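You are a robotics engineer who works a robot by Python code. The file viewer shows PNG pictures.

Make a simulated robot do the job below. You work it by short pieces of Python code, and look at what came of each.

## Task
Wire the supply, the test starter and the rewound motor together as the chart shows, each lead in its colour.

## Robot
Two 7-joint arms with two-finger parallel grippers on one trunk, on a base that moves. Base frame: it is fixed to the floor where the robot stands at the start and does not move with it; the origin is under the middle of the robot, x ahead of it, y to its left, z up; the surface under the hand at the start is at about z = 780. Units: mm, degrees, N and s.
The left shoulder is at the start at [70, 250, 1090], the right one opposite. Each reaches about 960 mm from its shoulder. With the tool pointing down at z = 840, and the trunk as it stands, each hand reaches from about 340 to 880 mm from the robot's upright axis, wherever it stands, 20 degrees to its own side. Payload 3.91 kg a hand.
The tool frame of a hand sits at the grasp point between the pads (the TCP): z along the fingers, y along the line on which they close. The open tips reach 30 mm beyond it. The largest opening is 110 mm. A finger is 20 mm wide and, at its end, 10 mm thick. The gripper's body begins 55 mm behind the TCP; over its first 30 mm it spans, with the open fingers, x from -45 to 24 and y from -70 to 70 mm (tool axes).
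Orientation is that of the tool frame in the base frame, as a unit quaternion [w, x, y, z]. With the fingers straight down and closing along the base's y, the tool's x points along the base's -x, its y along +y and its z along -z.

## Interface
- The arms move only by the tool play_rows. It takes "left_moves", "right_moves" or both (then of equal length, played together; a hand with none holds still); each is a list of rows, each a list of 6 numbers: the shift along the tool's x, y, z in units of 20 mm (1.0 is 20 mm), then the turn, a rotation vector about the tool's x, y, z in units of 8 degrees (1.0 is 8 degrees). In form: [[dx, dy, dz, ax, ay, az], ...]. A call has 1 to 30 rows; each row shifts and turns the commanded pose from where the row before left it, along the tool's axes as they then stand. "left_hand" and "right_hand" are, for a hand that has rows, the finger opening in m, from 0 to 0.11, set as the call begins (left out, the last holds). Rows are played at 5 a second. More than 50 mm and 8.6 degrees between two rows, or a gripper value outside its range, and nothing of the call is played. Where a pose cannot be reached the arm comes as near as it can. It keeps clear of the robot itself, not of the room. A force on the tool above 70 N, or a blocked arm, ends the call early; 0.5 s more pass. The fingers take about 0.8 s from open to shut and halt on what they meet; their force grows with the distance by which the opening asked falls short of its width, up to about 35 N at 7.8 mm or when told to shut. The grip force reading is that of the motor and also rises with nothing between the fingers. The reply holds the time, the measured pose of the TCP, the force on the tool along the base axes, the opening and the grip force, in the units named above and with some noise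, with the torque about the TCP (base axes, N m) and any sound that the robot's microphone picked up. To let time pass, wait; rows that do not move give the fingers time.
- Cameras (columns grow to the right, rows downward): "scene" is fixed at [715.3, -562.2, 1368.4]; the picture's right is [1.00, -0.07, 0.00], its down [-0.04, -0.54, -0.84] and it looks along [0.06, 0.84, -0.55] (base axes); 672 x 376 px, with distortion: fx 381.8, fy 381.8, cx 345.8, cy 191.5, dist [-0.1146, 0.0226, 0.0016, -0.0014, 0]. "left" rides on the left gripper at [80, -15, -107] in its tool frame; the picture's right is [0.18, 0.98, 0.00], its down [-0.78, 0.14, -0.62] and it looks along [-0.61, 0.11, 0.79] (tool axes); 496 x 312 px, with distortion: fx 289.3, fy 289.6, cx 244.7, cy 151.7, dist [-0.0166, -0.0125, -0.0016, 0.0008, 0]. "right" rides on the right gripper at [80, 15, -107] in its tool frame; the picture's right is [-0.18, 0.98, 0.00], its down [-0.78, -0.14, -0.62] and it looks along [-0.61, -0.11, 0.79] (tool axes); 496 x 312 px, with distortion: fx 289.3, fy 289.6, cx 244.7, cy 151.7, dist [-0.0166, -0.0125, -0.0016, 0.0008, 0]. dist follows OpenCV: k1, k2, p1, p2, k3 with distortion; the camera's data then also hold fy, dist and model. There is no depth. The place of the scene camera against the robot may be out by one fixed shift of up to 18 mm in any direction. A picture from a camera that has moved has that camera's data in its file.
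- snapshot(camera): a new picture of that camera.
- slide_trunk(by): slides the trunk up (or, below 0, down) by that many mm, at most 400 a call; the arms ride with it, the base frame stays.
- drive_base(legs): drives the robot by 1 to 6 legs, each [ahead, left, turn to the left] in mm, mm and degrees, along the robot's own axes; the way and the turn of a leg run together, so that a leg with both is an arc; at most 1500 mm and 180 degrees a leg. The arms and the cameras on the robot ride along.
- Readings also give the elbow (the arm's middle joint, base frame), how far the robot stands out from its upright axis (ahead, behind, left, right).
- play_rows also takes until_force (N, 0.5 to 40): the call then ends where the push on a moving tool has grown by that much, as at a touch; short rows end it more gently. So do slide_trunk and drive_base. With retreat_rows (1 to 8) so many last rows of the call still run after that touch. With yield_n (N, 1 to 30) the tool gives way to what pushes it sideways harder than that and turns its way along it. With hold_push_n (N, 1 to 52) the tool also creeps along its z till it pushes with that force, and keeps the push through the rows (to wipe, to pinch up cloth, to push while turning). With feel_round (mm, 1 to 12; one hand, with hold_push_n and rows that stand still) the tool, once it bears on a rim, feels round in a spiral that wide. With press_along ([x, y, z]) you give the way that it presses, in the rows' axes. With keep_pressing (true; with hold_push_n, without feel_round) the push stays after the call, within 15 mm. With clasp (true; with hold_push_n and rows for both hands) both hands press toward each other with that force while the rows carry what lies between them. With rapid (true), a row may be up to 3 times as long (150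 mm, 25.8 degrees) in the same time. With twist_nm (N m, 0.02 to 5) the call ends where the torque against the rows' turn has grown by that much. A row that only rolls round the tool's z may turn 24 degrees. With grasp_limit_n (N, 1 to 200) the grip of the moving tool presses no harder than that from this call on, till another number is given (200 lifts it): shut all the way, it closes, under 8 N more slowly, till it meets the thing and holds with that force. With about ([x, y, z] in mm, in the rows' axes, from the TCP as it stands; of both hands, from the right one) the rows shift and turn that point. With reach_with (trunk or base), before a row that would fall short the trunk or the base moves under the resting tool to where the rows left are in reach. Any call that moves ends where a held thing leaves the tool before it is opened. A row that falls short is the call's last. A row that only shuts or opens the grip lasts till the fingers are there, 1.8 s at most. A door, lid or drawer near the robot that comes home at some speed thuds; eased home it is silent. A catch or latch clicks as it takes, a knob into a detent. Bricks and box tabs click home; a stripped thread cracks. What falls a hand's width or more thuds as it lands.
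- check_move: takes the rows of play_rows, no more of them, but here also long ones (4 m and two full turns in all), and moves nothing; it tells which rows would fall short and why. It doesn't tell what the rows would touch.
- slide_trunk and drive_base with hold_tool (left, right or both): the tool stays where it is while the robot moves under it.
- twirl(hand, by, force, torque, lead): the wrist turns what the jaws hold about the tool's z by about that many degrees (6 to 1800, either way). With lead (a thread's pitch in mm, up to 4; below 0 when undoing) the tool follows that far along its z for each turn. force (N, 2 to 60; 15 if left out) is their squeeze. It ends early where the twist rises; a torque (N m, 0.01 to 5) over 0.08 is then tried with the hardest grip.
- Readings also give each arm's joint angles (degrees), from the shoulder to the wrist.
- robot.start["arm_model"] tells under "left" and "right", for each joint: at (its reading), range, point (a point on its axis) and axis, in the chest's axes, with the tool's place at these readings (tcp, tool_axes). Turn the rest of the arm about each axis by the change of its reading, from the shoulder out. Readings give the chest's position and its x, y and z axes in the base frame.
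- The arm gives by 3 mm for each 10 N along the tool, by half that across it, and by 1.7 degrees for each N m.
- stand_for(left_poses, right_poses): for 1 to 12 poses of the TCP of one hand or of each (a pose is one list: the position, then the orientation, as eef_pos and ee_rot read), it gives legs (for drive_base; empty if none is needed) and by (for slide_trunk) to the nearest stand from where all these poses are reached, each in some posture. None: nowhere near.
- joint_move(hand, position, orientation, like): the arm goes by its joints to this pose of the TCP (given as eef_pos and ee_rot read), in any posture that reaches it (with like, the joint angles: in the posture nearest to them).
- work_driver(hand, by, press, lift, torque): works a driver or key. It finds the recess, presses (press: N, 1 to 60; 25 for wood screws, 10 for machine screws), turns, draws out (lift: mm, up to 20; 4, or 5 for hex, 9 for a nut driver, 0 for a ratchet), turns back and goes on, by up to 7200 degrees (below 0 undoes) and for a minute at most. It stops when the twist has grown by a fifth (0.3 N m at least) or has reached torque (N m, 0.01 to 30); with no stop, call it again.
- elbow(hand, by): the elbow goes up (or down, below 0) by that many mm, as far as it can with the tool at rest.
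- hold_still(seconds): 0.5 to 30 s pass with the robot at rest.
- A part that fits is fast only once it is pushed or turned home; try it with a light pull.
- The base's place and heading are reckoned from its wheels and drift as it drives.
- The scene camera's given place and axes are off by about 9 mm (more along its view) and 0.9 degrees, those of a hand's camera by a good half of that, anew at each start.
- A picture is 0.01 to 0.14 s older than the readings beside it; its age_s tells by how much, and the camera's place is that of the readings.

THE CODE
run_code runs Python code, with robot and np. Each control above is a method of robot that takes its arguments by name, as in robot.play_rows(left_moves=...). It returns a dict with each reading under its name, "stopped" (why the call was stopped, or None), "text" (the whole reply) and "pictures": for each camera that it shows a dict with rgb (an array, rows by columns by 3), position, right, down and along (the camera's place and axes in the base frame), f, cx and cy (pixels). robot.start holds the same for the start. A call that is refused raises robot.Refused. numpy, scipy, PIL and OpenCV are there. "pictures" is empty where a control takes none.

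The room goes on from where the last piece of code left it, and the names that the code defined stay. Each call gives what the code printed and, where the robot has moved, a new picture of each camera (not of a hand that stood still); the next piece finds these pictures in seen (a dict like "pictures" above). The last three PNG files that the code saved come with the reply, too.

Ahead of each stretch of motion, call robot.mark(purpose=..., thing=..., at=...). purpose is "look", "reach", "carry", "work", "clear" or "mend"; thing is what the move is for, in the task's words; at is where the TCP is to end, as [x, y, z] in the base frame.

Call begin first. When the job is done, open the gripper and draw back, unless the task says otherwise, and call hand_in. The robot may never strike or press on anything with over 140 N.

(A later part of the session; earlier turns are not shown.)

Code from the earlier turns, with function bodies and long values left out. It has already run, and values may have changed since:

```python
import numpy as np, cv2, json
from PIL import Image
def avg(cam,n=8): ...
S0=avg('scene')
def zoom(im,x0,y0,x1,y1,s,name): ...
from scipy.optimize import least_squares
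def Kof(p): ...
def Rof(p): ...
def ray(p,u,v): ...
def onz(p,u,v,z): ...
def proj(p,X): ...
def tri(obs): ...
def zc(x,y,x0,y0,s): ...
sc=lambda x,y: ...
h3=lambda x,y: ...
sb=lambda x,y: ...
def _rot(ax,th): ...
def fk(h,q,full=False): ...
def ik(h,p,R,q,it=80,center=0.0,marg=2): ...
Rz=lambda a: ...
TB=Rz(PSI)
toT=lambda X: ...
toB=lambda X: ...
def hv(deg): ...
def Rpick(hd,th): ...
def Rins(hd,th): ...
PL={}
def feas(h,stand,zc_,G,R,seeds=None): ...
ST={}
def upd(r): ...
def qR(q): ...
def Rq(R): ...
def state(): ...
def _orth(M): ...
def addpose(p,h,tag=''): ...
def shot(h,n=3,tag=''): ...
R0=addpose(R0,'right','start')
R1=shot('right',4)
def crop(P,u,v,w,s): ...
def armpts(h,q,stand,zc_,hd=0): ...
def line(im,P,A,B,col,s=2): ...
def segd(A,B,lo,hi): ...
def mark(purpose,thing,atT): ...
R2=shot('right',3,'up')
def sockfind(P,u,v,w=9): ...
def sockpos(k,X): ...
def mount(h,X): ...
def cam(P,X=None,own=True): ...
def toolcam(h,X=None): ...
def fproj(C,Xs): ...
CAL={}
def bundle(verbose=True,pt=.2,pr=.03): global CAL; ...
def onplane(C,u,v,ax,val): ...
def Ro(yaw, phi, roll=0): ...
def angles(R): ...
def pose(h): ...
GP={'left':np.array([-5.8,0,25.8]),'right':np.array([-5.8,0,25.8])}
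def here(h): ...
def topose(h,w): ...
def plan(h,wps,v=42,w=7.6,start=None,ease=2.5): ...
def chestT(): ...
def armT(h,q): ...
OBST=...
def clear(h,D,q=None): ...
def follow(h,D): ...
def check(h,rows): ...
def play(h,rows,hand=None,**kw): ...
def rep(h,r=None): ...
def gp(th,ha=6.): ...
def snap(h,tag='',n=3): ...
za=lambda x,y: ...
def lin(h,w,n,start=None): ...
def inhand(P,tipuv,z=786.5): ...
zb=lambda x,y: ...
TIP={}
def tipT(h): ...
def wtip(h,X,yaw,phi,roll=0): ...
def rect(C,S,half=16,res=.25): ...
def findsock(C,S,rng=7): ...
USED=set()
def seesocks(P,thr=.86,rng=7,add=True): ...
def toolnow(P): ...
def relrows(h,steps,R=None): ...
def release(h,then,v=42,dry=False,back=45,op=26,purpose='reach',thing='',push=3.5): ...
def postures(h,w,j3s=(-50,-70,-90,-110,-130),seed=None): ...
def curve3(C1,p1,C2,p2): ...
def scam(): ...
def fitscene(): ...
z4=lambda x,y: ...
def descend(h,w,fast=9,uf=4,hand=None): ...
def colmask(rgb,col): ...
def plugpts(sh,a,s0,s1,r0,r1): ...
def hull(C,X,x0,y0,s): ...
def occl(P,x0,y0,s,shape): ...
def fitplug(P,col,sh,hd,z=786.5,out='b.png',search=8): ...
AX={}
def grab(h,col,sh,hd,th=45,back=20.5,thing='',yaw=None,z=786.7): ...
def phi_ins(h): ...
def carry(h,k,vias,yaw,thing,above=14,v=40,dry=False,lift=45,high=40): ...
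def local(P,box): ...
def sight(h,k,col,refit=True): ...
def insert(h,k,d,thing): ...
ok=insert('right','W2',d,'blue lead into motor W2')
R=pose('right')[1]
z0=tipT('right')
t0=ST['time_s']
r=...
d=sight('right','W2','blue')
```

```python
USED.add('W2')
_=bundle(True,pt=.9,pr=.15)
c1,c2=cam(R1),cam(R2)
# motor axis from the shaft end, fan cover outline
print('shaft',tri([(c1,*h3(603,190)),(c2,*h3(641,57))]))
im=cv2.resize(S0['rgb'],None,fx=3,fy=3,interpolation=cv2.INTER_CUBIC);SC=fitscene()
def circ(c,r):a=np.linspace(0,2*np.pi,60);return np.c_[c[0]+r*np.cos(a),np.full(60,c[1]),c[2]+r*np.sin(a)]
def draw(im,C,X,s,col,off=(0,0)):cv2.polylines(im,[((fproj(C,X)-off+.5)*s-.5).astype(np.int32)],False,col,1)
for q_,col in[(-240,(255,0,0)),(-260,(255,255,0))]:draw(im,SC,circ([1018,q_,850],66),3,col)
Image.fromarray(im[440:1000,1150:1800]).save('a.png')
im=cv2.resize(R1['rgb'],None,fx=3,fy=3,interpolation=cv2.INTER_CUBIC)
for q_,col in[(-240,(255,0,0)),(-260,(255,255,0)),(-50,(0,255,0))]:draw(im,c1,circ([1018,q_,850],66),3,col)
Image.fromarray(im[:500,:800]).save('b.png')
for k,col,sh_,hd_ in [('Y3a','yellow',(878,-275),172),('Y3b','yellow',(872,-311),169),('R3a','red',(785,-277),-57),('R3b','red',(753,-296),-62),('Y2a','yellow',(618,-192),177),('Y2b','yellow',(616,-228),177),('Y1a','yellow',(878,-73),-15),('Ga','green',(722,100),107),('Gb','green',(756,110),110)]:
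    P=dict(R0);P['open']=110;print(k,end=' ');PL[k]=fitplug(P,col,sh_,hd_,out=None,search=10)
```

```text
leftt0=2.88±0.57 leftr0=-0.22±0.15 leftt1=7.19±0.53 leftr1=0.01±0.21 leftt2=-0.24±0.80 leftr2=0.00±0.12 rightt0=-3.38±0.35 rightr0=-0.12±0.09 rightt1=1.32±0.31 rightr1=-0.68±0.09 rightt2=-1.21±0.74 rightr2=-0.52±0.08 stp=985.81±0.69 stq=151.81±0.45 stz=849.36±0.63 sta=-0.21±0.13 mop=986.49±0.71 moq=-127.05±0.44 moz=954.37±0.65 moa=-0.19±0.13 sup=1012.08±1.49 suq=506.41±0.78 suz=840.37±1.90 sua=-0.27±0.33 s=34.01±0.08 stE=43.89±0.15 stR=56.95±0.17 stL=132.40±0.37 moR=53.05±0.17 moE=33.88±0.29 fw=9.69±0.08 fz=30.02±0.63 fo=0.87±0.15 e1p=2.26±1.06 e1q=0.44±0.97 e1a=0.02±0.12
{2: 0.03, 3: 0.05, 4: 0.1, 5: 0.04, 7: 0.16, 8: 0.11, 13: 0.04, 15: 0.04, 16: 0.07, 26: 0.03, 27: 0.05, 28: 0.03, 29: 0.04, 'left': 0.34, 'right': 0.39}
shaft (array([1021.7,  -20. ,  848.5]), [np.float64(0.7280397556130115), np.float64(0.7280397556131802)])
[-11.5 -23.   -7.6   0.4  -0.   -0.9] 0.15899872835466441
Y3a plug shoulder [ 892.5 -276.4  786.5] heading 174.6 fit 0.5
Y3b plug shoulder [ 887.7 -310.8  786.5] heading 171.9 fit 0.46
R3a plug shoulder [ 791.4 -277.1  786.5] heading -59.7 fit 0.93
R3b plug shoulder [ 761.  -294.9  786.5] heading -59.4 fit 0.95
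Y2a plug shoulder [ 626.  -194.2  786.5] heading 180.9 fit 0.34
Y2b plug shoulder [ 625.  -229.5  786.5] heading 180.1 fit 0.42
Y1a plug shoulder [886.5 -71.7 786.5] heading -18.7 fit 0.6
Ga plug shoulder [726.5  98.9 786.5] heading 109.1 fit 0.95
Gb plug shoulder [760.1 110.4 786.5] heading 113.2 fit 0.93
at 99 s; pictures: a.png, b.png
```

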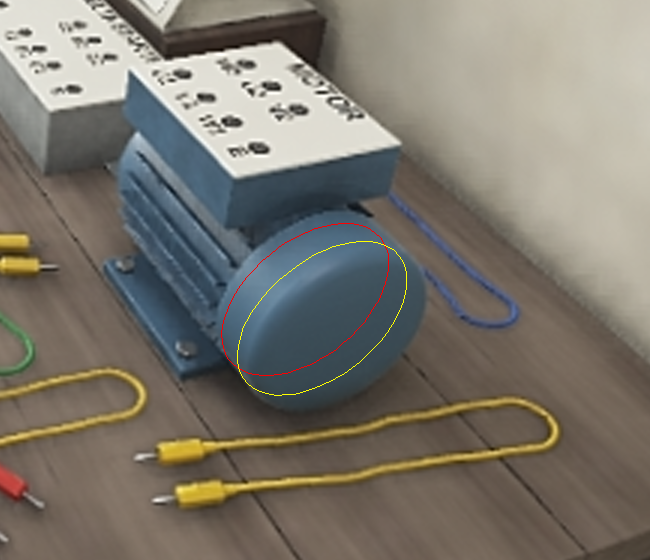

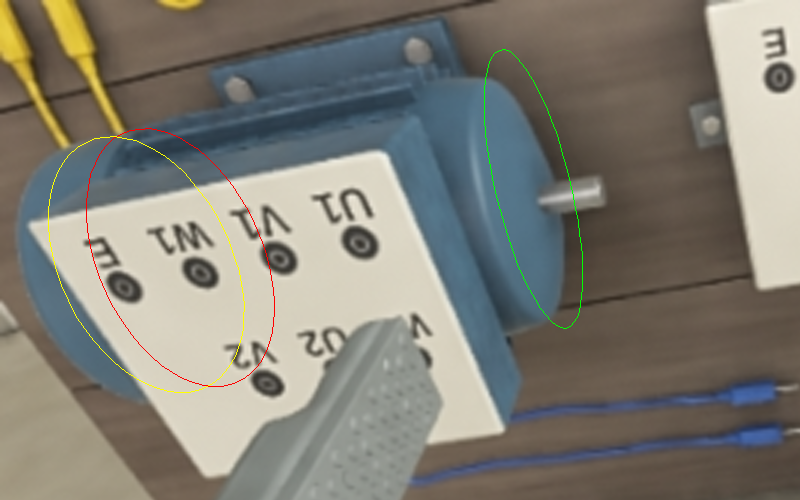

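```python
OBST['motorbody']=([953,-285,780],[1089,-45,917]);OBST['motor']=([953,-217,780],[1082,-68,957])
def colmask(rgb,col):
    f=rgb.astype(np.float32);R,G,B=f[...,0],f[...,1],f[...,2];s=f.sum(2)+30
    v={'blue':(B-R)/s/.30+.12,'red':(R-np.maximum(G,B))/s/.27-.2,'green':(G-np.maximum(R,B))/s/.2+.12,'yellow':(np.minimum(R,G)-B)/s/.19-.25}[col]
    return np.clip(v,0,1)
def localfit(P,res):
    i=P['id'];names=[f'p{i}{a}{j}' for a in'tr' for j in range(3)];sg=np.array([1.,1,1,.17,.17,.17]);X=dict(CAL);pts=np.array([sockpos(k,CAL) for k in res]);U=np.array(list(res.values()))
    def f(x):
        X.update(zip(names,x));return np.r_[(fproj(cam(P,X),pts)-U).ravel()/.2,x/sg]
    s=least_squares(f,np.zeros(6));CAL.update(zip(names,s.x));return float(np.sqrt(np.mean(s.fun[:-6]**2))*.2)
def sight(h,k,col=None,full=False):
    P=snap(h);res=seesocks(P)
    if len(res)>=1:
        if full:bundle(False,pt=.9,pr=.15)
        else:print('rms',round(localfit(P,res),2),end=' ')
    o,R=toolnow(P);d=sockpos(k,CAL)-(o+R@TIP[h]);C=cam(P)
    s=4;im=cv2.resize(P['rgb'][0:170,110:380],None,fx=s,fy=s,interpolation=cv2.INTER_CUBIC);T=toolcam(h)
    px=lambda uv:tuple(int(round(x)) for x in (np.array(uv)-[110,0]+.5)*s-.5)
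    cv2.drawMarker(im,px(fproj(T,TIP[h])[0]),(255,0,255),cv2.MARKER_CROSS,16,1)
    cs,_=cv2.findContours(cv2.fillConvexPoly(np.zeros(im.shape[:2],np.uint8),hull(T,plugpts(TIP[h]-16*AX[h],AX[h],.4,29.6,6.95,6.95),110,0,s),1,shift=4),cv2.RETR_LIST,cv2.CHAIN_APPROX_NONE);cv2.drawContours(im,cs,-1,(255,255,255),1)
    cv2.drawMarker(im,px(fproj(C,sockpos(k,CAL))[0]),(0,255,0),cv2.MARKER_CROSS,12,1)
    Image.fromarray(im).save('a.png');i=P['id']
    print('socket-tip',d,'axis tilt',np.degrees((R@AX[h])[:2]),'pose corr',[round(float(CAL.get(f'p{i}{a}{j}',0)),2) for a in'tr' for j in range(3)]);return d
def descend(h,w,fast=7,uf=3.5,below=2.2):
    w=np.r_[w,np.zeros(6-len(w))];st=here(h)
    if st[2]-w[2]>fast+4:
        rows,D=plan(h,[w+[0,0,fast+12,0,0,0],w+[0,0,fast,0,0,0]] if st[2]-w[2]>35 else [w+[0,0,fast,0,0,0]],v=26,ease=1.8);st=D[-1]
        r=play(h,rows)
        if r['stopped']:return r
    rows,D=lin(h,w-[0,0,below,0,0,0],4,start=st)
    return play(h,rows,until_force=uf)
def grab(h,col,sh,hd,th=45,back=20.5,thing='',yaw=None,z=786.2,dz=0):
    GP[h]=gp(th,6.2);y=hd-180 if yaw is None else yaw;y+=360*np.round((here(h)[3]-y)/360)
    w=np.r_[(sh-back*hv(hd))[:2],z,y,-th,0]
    mark('reach',thing,topose(h,w)[0])
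    r=descend(h,w);print('touch' if r['stopped'] else 'no touch',here(h),(np.array(ST[h+'_ft_force'])@TB).round(1))
    if here(h)[2]>789.2:rep(h,r);return None
    r=play(h,[[0]*6]*3,hand=0);rep(h,r)
    return measure_inhand(h,col,th,back)
def measure_inhand(h,col,th=45,back=20.5,ha=6.3):
    P=snap(h);w=here(h);zz=w[2]-6.2+ha
    S,hh,q=fitplug(P,col,w[:3]+back*hv(w[3]+180),w[3]+180,z=zz,search=3)
    R=TB.T@P['tR'];o=toT(P['tp']);TIP[h]=R.T@(S+16*hv(hh)-o);a=R.T@hv(hh);AX[h]=a
    print('tip in tool',TIP[h],'nominal',GP[h]+(back+16)*np.array([np.cos(np.radians(th)),0,np.sin(np.radians(th))]),'axis',np.round(a,3).tolist(),'opening',ST[h+'_opening'])
    return P
def over(sh,hd,near,th=45,hgt=65,back=20.5):
    y=hd-180;y+=360*np.round((near-y)/360);return np.r_[(sh-(back+3)*hv(hd))[:2],786+hgt,y,-th,0]
sh,hd,_=PL['R3b'];w=over(sh,hd,100);print(w)
release('right',[[900,-170,1030,45,10],[770,-265,930,105,-35],w],push=0.5,dry=True)
postures('right',w-[0,0,65,0,0,0],(-70,-100),seed=[47,53,-88,113,15,-98,-54])
```

```text
[ 749.1 -274.7  851.   120.6  -45.     0. ]
23 {} ([65.0, 44.0, -145.0, 131.0, 16.0, -106.0, -2.0], np.float64(0.2), 'forearm-motor', 178) every row is in reach
   [  -1.   54.  -70.  121.  -17. -100.  -46.] 0.1 [ 559. -466. 1091.] 279
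   [  24.   55. -100.  121.   -6. -103.  -31.] 0.1 [ 652. -472. 1118.] 279
at 99 s; pictures: scene
```

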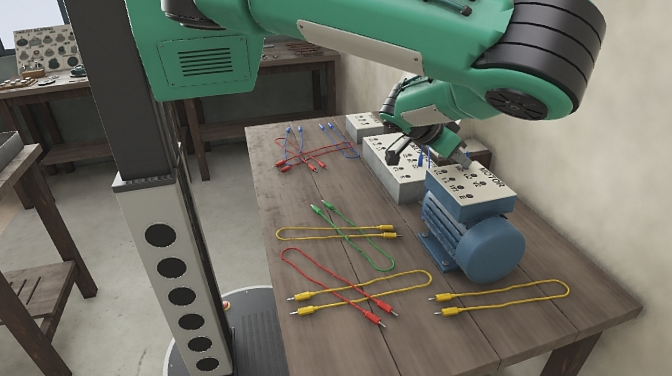

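```python
r=release('right',[[900,-170,1030,45,10],[770,-265,930,105,-35],w],push=0.5,thing=('blue lead at motor W2','red lead'))
A=snap('right');sh,hd,_=fitplug(A,'red',sh,hd)
def scene(box=(240,90,600,376),s=3,name='c.png'):
    S=avg('scene',2);zoom(S['rgb'],*box,s,name);return S
S3=scene()
```

```text
23 {} ([65.0, 44.0, -145.0, 131.0, 16.0, -106.0, -2.0], np.float64(0.2), 'forearm-motor', 178) every row is in reach
   ["right joints allow a turn about the tool's z of: [290.0, -170.0]"]
right at [ 749.  -274.9  848.8  120.4  -45.4   -0.2] F [-0.3  0.7 -0.2] open 26.5 grip 0.1 q [52, 52, -131, 130, 8, -109, -14] elb [ 752. -462. 1176.] t 105.1
plug shoulder [ 765.1 -297.2  786.5] heading -59.2 fit 0.96
at 105 s; pictures: scene, right, b.png, c.png
```

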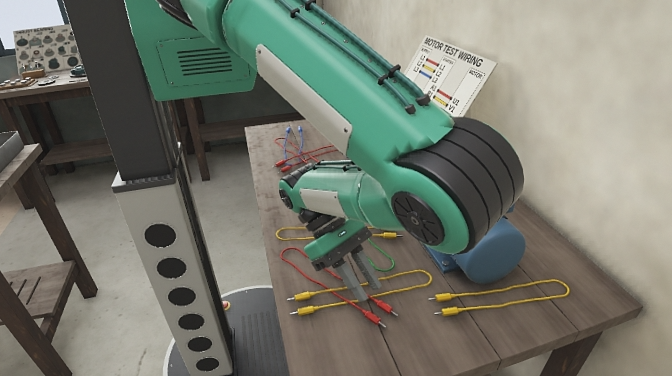

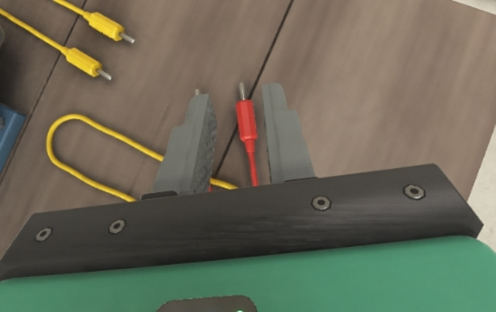

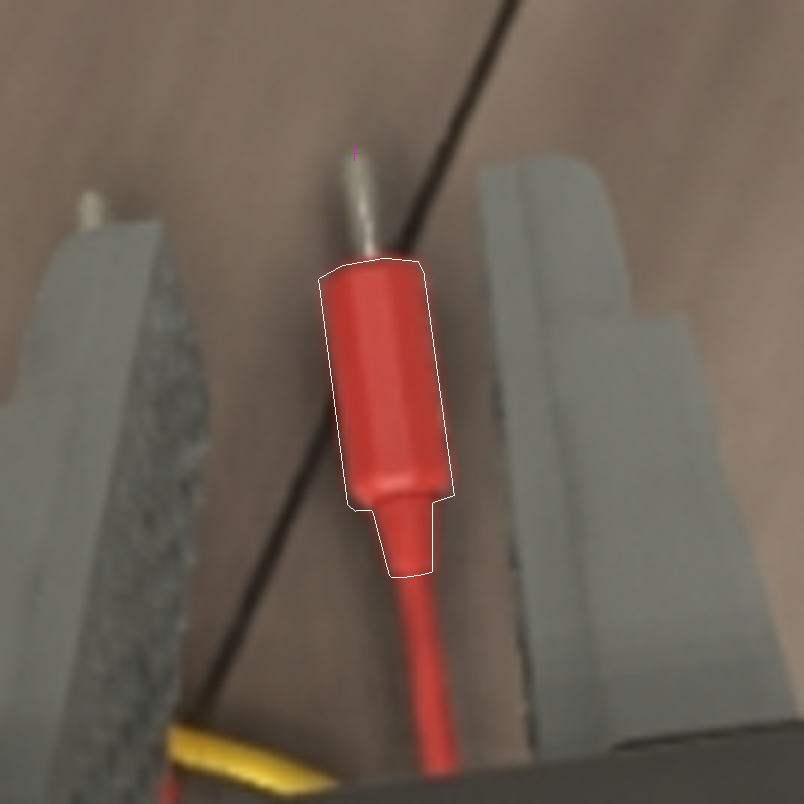

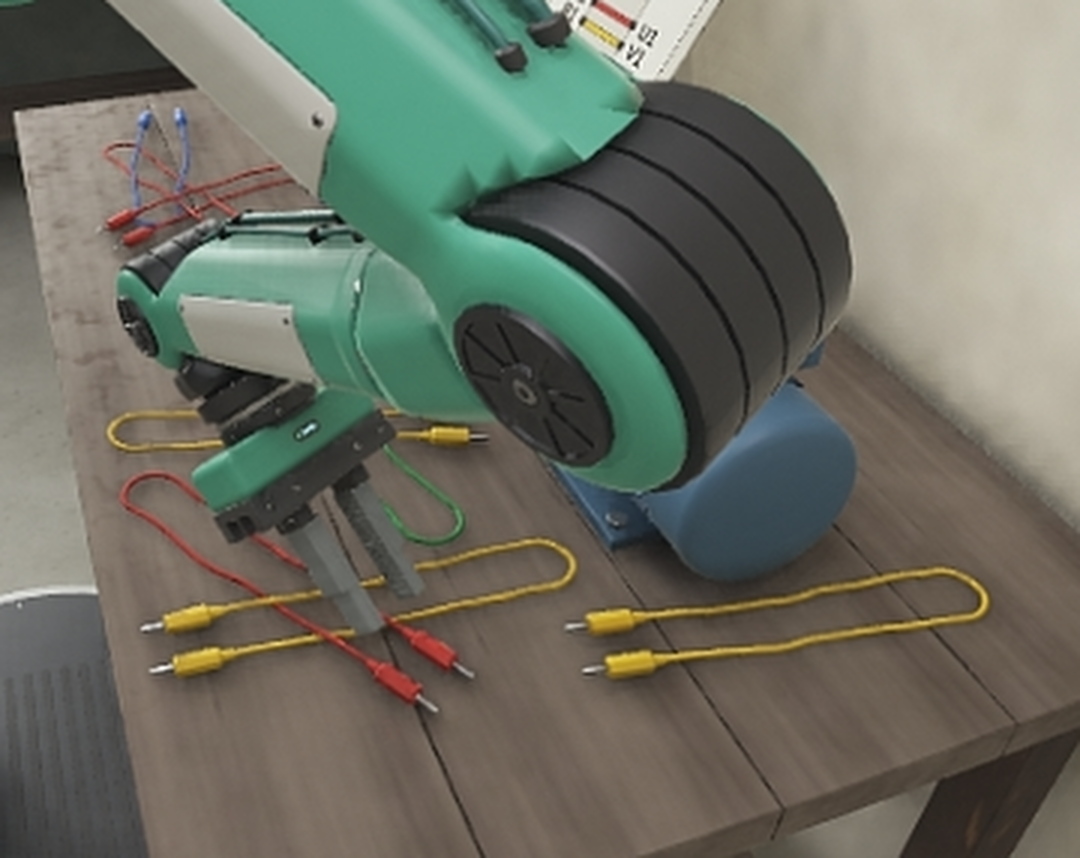

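```python
P=grab('right','red',sh,hd,thing='red lead, first plug')
def carry(h,k,vias,yaw,thing,above=10,v=40,dry=False,lift=45,high=32):
    w=here(h);S=sockpos(k,CAL);ph=phi_ins(h)
    wps=[w+[0,0,lift,0,0,0]]+vias+[wtip(h,S+[0,0,above+high],yaw,ph),wtip(h,S+[0,0,above],yaw,ph)]
    rows,D=plan(h,wps,v=v);print(len(rows),clear(h,D),follow(h,D),check(h,rows))
    if dry:return D
    mark('carry',thing,topose(h,D[-1])[0]);r=play(h,rows);rep(h,r);return r
held=lambda h:9.5<ST[h+'_opening']<13
if P is not None and held('right'):
    D=carry('right','U2',[[800,-240,960,85,-20],[930,-160,1060,25,25]],0,'red lead to motor U2',dry=True)
```

```text
no touch [ 755.3 -277.3  787.6  120.9  -44.9   -0.1] [-0.1 -0.8  2.3]
   ["right joints allow a turn about the tool's z of: [280.0, -170.0]"]
right at [ 754.4 -277.3  785.2  120.7  -45.     0.2] F [-0.2  0.4  3.4] open 11.4 grip 35.0 q [46, 50, -127, 120, 5, -102, -15] elb [ 744. -451. 1146.] t 108.4
plug shoulder [ 765.5 -295.5  785.3] heading 300.4 fit 0.96
tip in tool [20.8 -0.1 51.9] nominal [20.2  0.  51.4] axis [0.707, 0.005, 0.707] opening 11.4
25 {'table': 34} ([54.0, 54.0, -84.0, 127.0, 15.0, -73.0, 82.0], np.float64(0.0), 'forearm-motor', 205) every row is in reach
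at 108 s; pictures: scene, right, b.png
```

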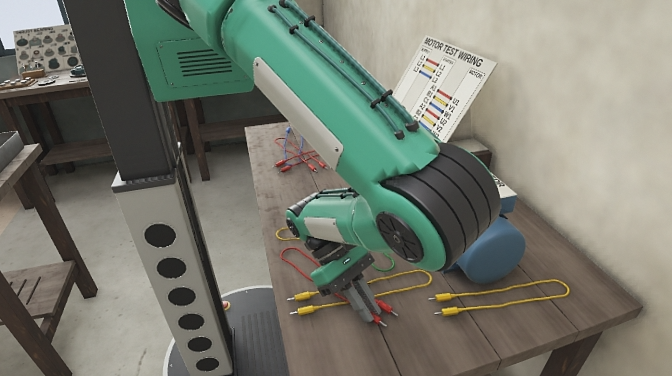

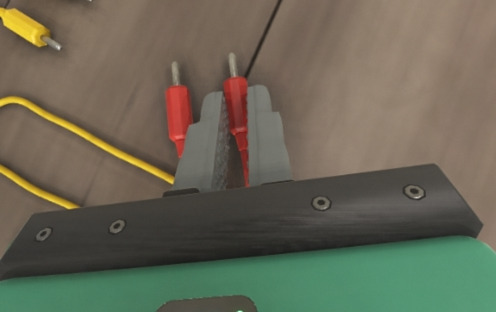

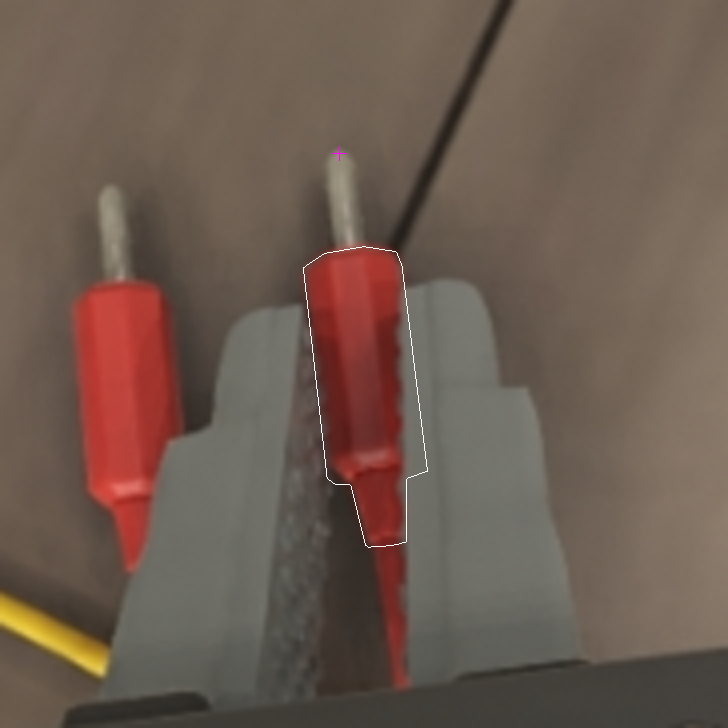

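```python
r=carry('right','U2',[[800,-240,960,85,-20],[930,-160,1060,25,25]],0,'red lead to motor U2')
d=sight('right','U2');S3=scene()
```

```text
25 {'table': 34} ([54.0, 54.0, -84.0, 127.0, 15.0, -73.0, 82.0], np.float64(0.0), 'forearm-motor', 205) every row is in reach
   ["right joints allow a turn about the tool's z of: [180.0, -290.0]"]
right at [1040.9 -129.9 1002.     0.2   45.     0.1] F [-0.2 -0.2 -0.5] open 11.4 grip 34.9 q [54, 55, -84, 128, 14, -73, 82] elb [ 753. -473. 1201.] t 113.9
  U2 [232.8, 34.4] 0.98 [ 0.8 -1. ];  V2 [174.24, 45.02] 0.97 [ 0.8 -1.2];
rms 0.01 socket-tip [ -0.9   2.2 -10.2] axis tilt [-0.   0.4] pose corr [-0.1, 0.88, -0.37, 0.04, 0.01, 0.0]
at 115 s; pictures: scene, right, a.png, c.png
```

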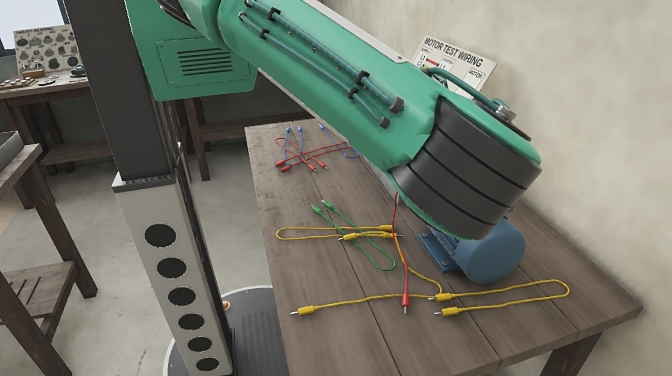

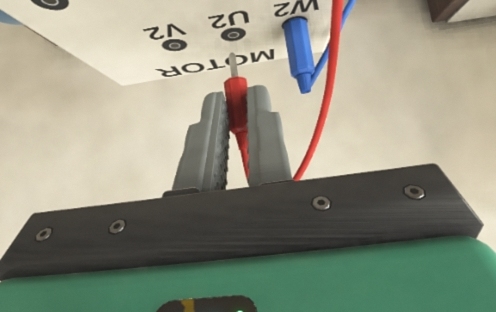

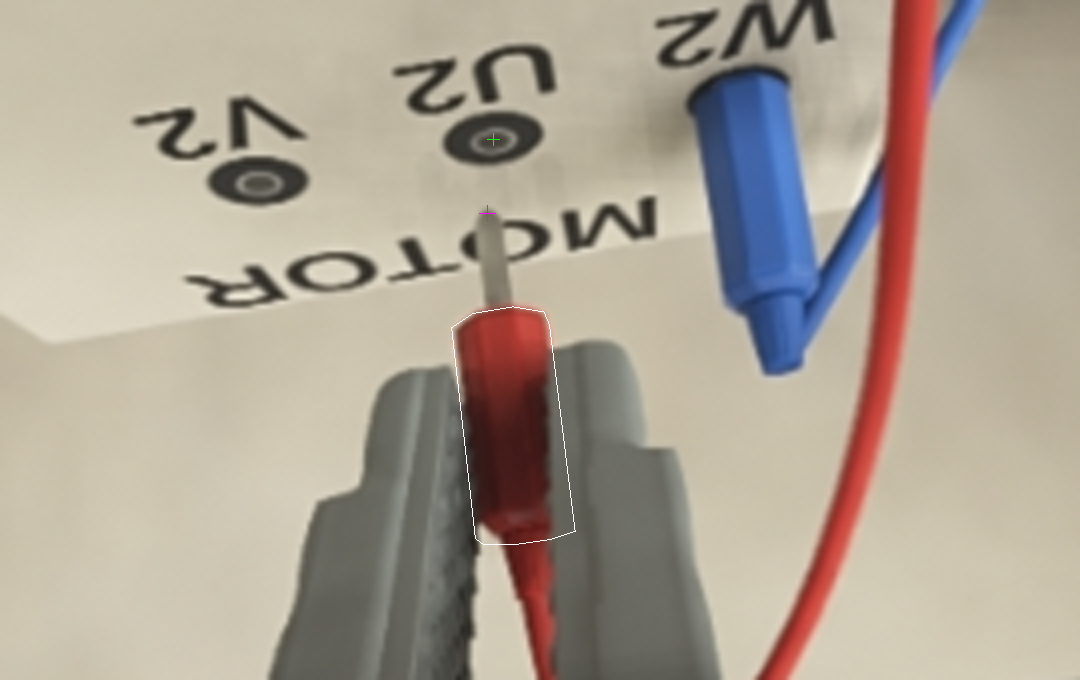

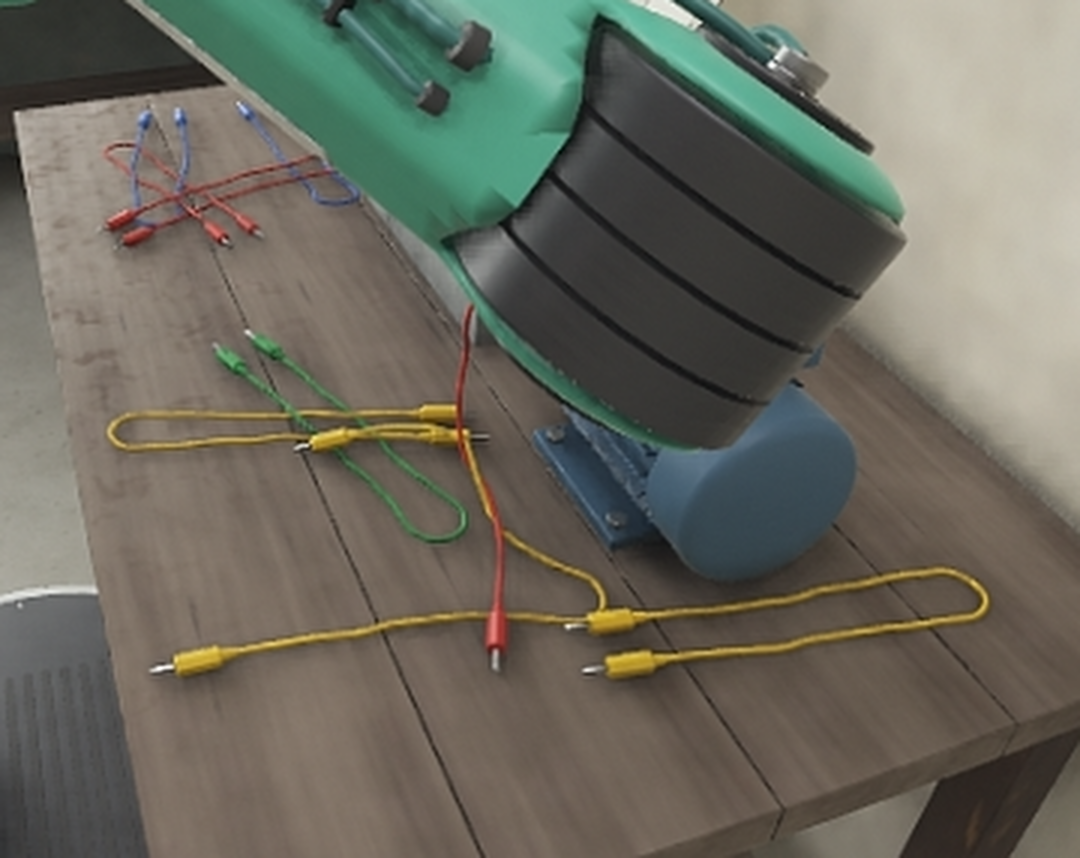

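```python
def insert(h,k,d,thing,stage=True):
    R=pose(h)[1];p0,_=pose(h)
    mark('work',thing,p0+d+[0,0,-16])
    if stage and np.hypot(*d[:2])>1.2 and d[2]<-6:
        n=-d[2]-4
        play(h,relrows(h,[[d[0]*.7,d[1]*.7,-n*.4],[d[0]*.3,d[1]*.3,-n*.6]],R));d=sight(h,k)
    z0=tipT(h);n=max(-d[2]-2.5,0)
    st=([[d[0]*.7,d[1]*.7,-n*.45],[d[0]*.3,d[1]*.3,-n*.55]] if n>3 else [[d[0],d[1],-n]])+[[0,0,-2.5]]*4
    r=play(h,relrows(h,st,R),until_force=6.5);e=tipT(h)-z0-d;F=np.array(ST[h+'_ft_force'])@TB;print(' started',e,'F',F.round(1),r['stopped'] is not None)
    if r['stopped'] or F[2]>4:
        dd=sight(h,k)
        if dd[2]<2.5: rep(h,r);return False
    cmd=e[2] if r['stopped'] else -7.5
    n=int(np.ceil((23+cmd)/3.5));st=[[0,0,-(23+cmd)/n]]*n
    r=play(h,relrows(h,st,R),until_force=27);rep(h,r);snapd='snap' in r['text']
    USED.add(k);dd=sight(h,k);ok=dd[2]>14.6 or snapd
    if not ok:USED.discard(k)
    print('SEATED' if ok else 'NOT SEATED','depth',round(dd[2],1),'snap',snapd);return ok
ok=insert('right','U2',d,'red lead into motor U2')
```

```text
mE [48.19, 15.29] 0.96 [-1.1  1.2];  U2 [232.86, 45.99] 0.93 [-1.6  0.9];  V2 [174.14, 56.39] 0.96 [-1.5  1.1];
rms 0.03 socket-tip [-0.7  1.3 -3.5] axis tilt [-0.   0.3] pose corr [0.59, -0.79, 0.45, 0.02, -0.05, -0.04]
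 started [-1.4 -0.  -5.8] F [ 0.7 -0.7  3. ] False
   ["right joints allow a turn about the tool's z of: [180.0, -300.0]", 'heard: snap']
right at [1037.6 -128.   976.2    0.3   45.6    0.1] F [-2.6 -1.2 17.8] open 11.4 grip 34.9 q [51, 54, -86, 125, 10, -71, 84] elb [ 749. -466. 1190.] t 118.8
  U1 [305.85, 15.1] 0.96 [-1.5 -1.2];  V1 [214.62, 31.65] 0.96 [-1.3 -0.8];  W1 [128.84, 47.41] 0.97 [-1.3 -0.6];  mE [49.54, 62.77] 0.96 [-1.2 -0.6];  V2 [175.85, 89.36] 0.96 [-1.5 -0.6];
rms 0.08 socket-tip [ 1.  -0.2 15.1] axis tilt [0.6 0.5] pose corr [0.63, 0.9, 0.41, 0.09, 0.03, -0.0]
SEATED depth 15.1 snap True
at 119 s; pictures: scene, right, a.png
```

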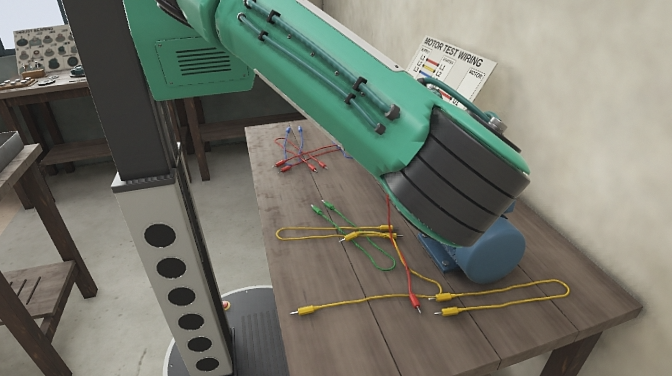

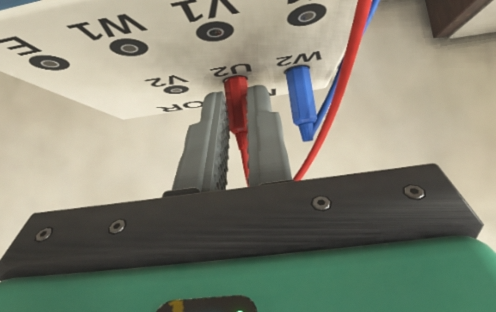

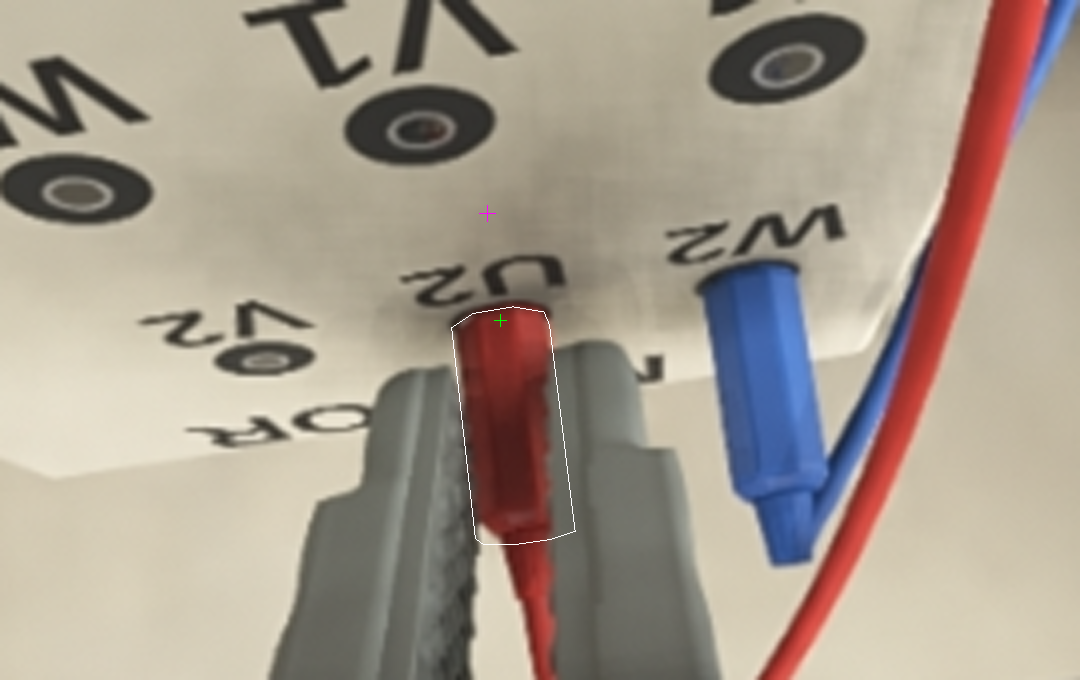

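```python
def rectview(P,C,p0,p1,q0,q1,res=.6,z=785,name='b.png',grid=50):
    ps=np.arange(p1,p0,-res);qs=np.arange(q1,q0,-res);PP,QQ=np.meshgrid(ps,qs,indexing='ij');X=np.c_[PP.ravel(),QQ.ravel(),np.full(PP.size,z)]
    uv=fproj(C,X).astype(np.float32);c=(X-C['position'])@Rof(C);bad=(c[:,2]<10)|(np.hypot(c[:,0],c[:,1])>1.25*c[:,2]);uv[bad]=-50
    im=cv2.remap(P['rgb'],uv[:,0].reshape(PP.shape),uv[:,1].reshape(PP.shape),cv2.INTER_CUBIC)
    for p in range(int(np.ceil(p0/grid))*grid,p1,grid):
        y=int((p1-p)/res);cv2.putText(im,str(p),(2,y+4),0,.42,(255,255,255),1)
        for q in range(int(np.ceil(q0/grid))*grid,q1,grid):cv2.drawMarker(im,(int((q1-q)/res),y),(255,255,255),cv2.MARKER_CROSS,5,1)
    for q in range(int(np.ceil(q0/grid))*grid,q1,grid):cv2.putText(im,str(q),(int((q1-q)/res)-14,12),0,.42,(255,255,255),1)
    if name:Image.fromarray(im).save(name)
    return im
S3=scene((320,180,480,340),6,'a.png');_=rectview(S3,SC,580,1000,-400,200)
```

```text
at 119 s; pictures: a.png, b.png
```

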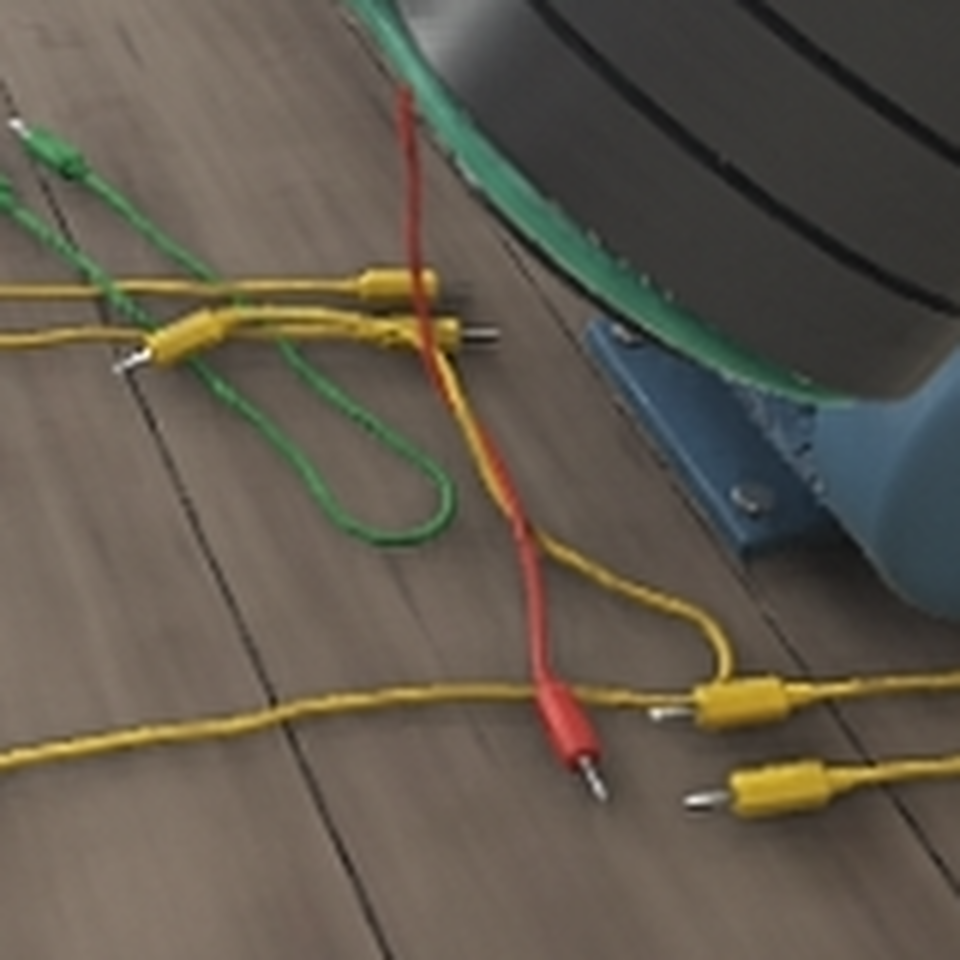

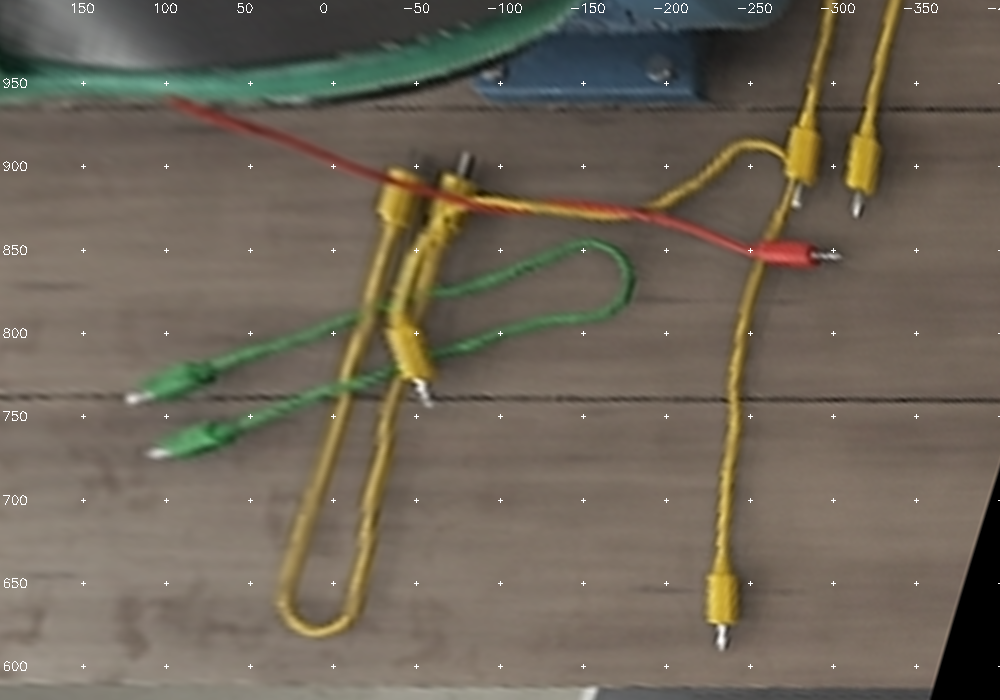

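```python
r=release('right',[[920,-200,1060,30,15],[845,-250,975,85,-35]],push=5,thing=('red lead at motor U2','red lead, second plug'))
A=snap('right');zoom(A['rgb'],0,0,496,240,3,'a.png');S3=scene()
```

```text
19 {} ([69.0, 56.0, -103.0, 131.0, 57.0, -111.0, -5.0], np.float64(0.0), 'forearm-motor', 186) every row is in reach
   ["right joints allow a turn about the tool's z of: [180.0, -180.0]"]
right at [ 847.5 -247.3  971.1   84.8  -34.7    0.5] F [ 0.3 -0.3 -0.3] open 26.6 grip 0.0 q [74, 55, -110, 132, 59, -107, -3] elb [ 789. -474. 1269.] t 124.5
at 124 s; pictures: scene, right, a.png, c.png
```

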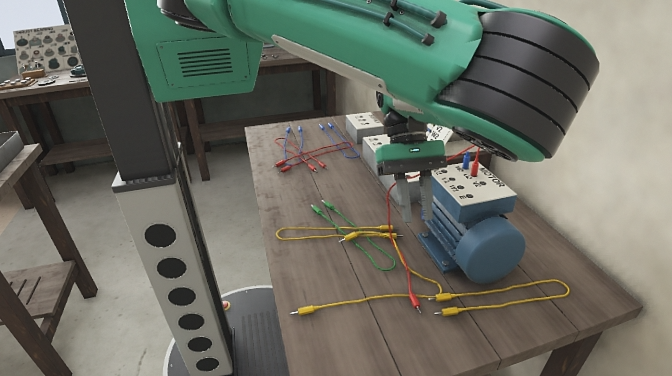

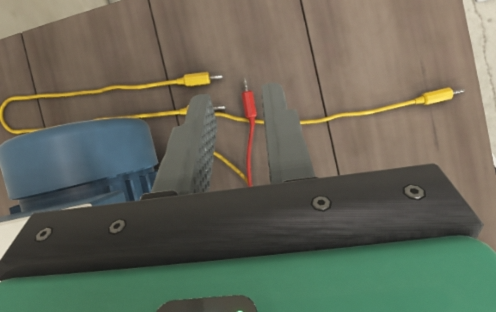

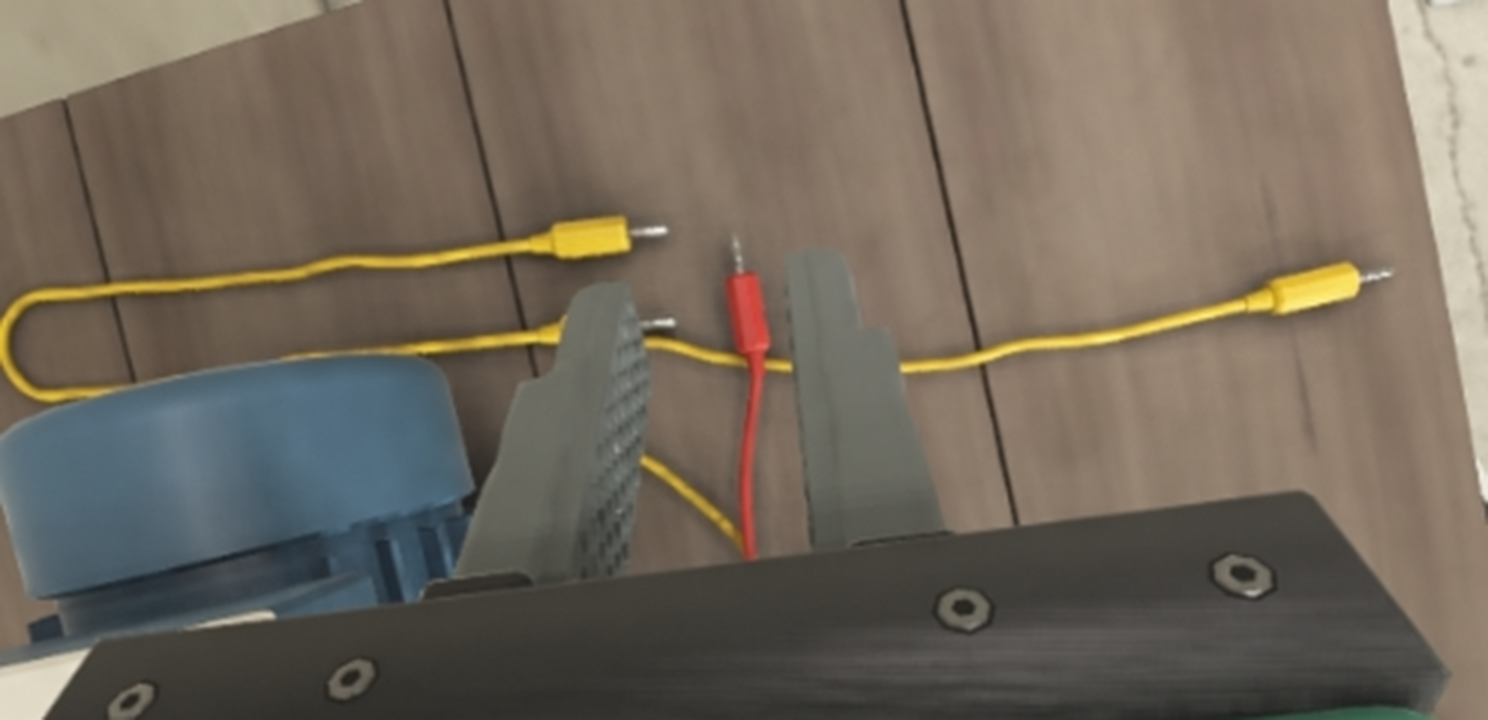

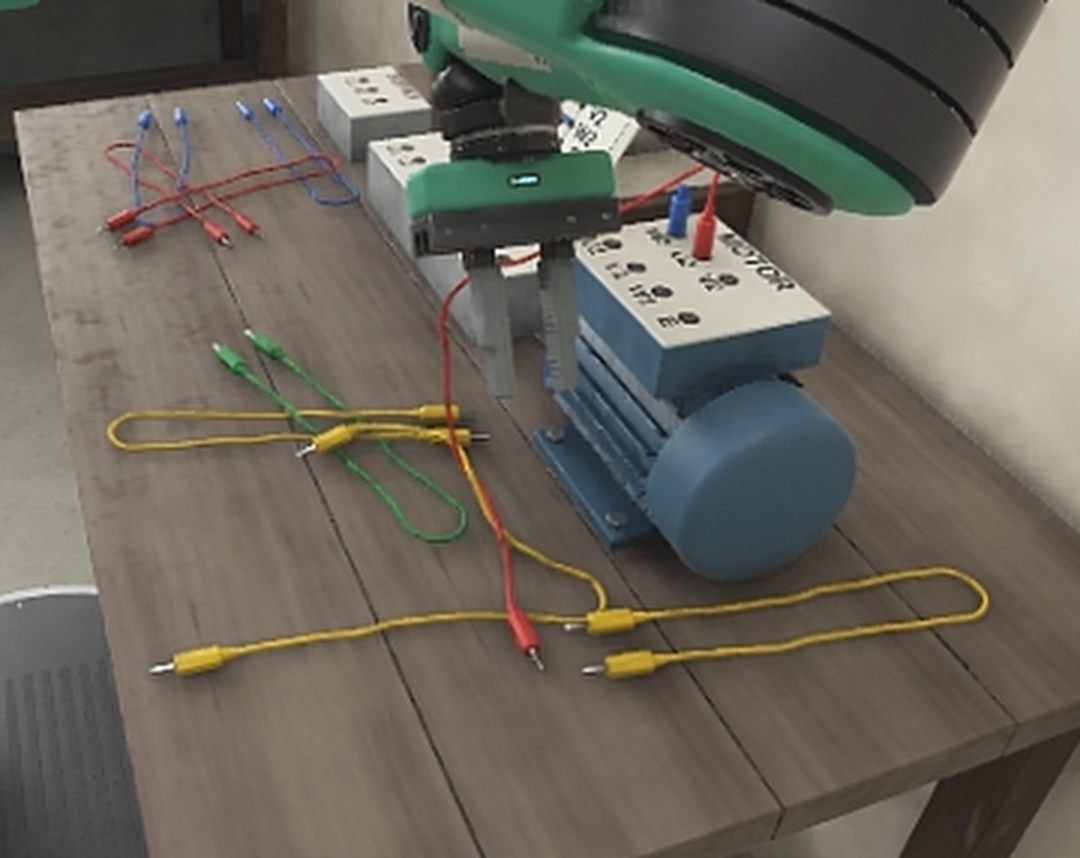

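```python
C=cam(A);s3=lambda x,y: zc(x,y,240,90,3)
print('tip',tri([(C,*h3(734,236)),(SC,*s3(543,670))]),'sh',tri([(C,*h3(742,276)),(SC,*s3(533,650))]),'hinge',tri([(C,*h3(757,376)),(SC,*s3(513,608))]))
print('ref Y3b',tri([(C,*h3(590,237)),(SC,*s3(630,664))]),'ref Y2b',tri([(C,*h3(1314,288)),(SC,*s3(197,662))]))
sh=onz(C,*h3(742,276),786.5);sh,hd,_=fitplug(A,'red',sh,-90,search=3)
w=over(sh,hd,90,hgt=50);rows,D=plan('right',[w],v=32);print(w,clear('right',D),follow('right',D))
```

```text
tip (array([ 848.3, -303.1,  782.2]), [np.float64(0.1089275035389289), np.float64(0.10892750353914012)]) sh (array([ 848.7, -287.1,  783.2]), [np.float64(0.11145388549099945), np.float64(0.11145388549104865)]) hinge (array([ 852.5, -247.9,  780.4]), [np.float64(0.2459732566599468), np.float64(0.2459732566599915)])
ref Y3b (array([ 903.7, -316.7,  782.9]), [np.float64(0.6207857980987347), np.float64(0.6207857980985272)]) ref Y2b (array([ 640.1, -231.2,  781.7]), [np.float64(0.7028355867457221), np.float64(0.7028355867456302)])
plug shoulder [ 849.2 -286.7  786.5] heading -93.6 fit 0.95
[ 850.6 -263.3  836.    86.4  -45.     0. ] {'motor': 40, 'motorbody': 40} ([63.0, 44.0, -118.0, 112.0, 47.0, -103.0, -1.0], np.float64(0.0), 'forearm-motor', 99)
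at 124 s; pictures: b.png
```

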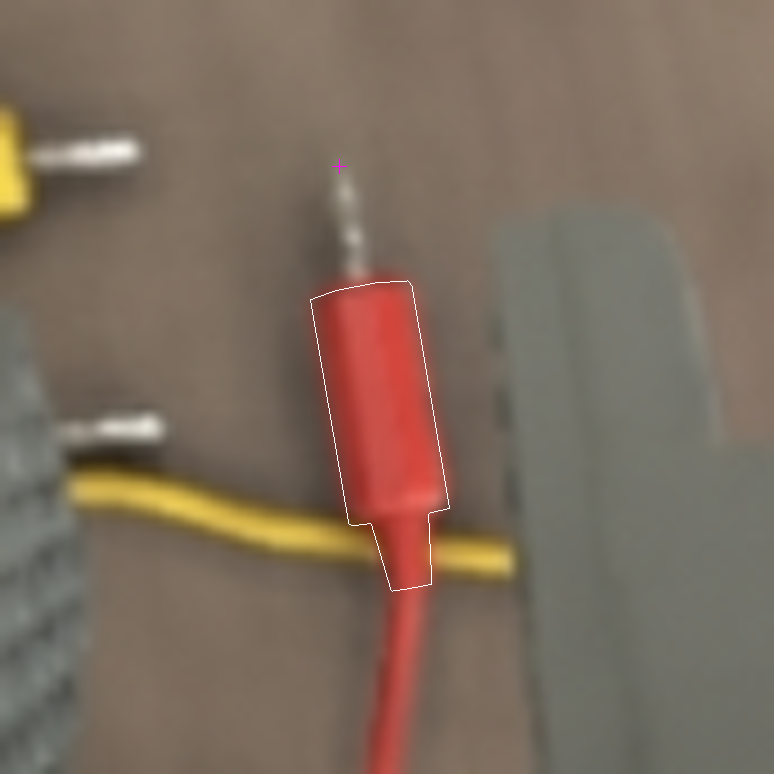

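```python
mark('reach','red lead, second plug',topose('right',w)[0])
r=play('right',rows,hand=23);rep('right',r)
A=snap('right');sh,hd,_=fitplug(A,'red',sh,hd,search=5);_=rectview(A,cam(A),810,900,-320,-220,res=.12,name='a.png',grid=10,z=783)
```

```text
["right joints allow a turn about the tool's z of: [190.0, -180.0]"]
right at [ 848.6 -262.8  833.7   86.4  -45.     0.2] F [0.2 0.6 0.5] open 23.5 grip 0.0 q [62, 44, -118, 112, 46, -103, -1] elb [ 815. -424. 1192.] t 126.3
plug shoulder [ 847.1 -286.1  786.5] heading -93.5 fit 0.95
at 126 s; pictures: scene, right, b.png, a.png
```

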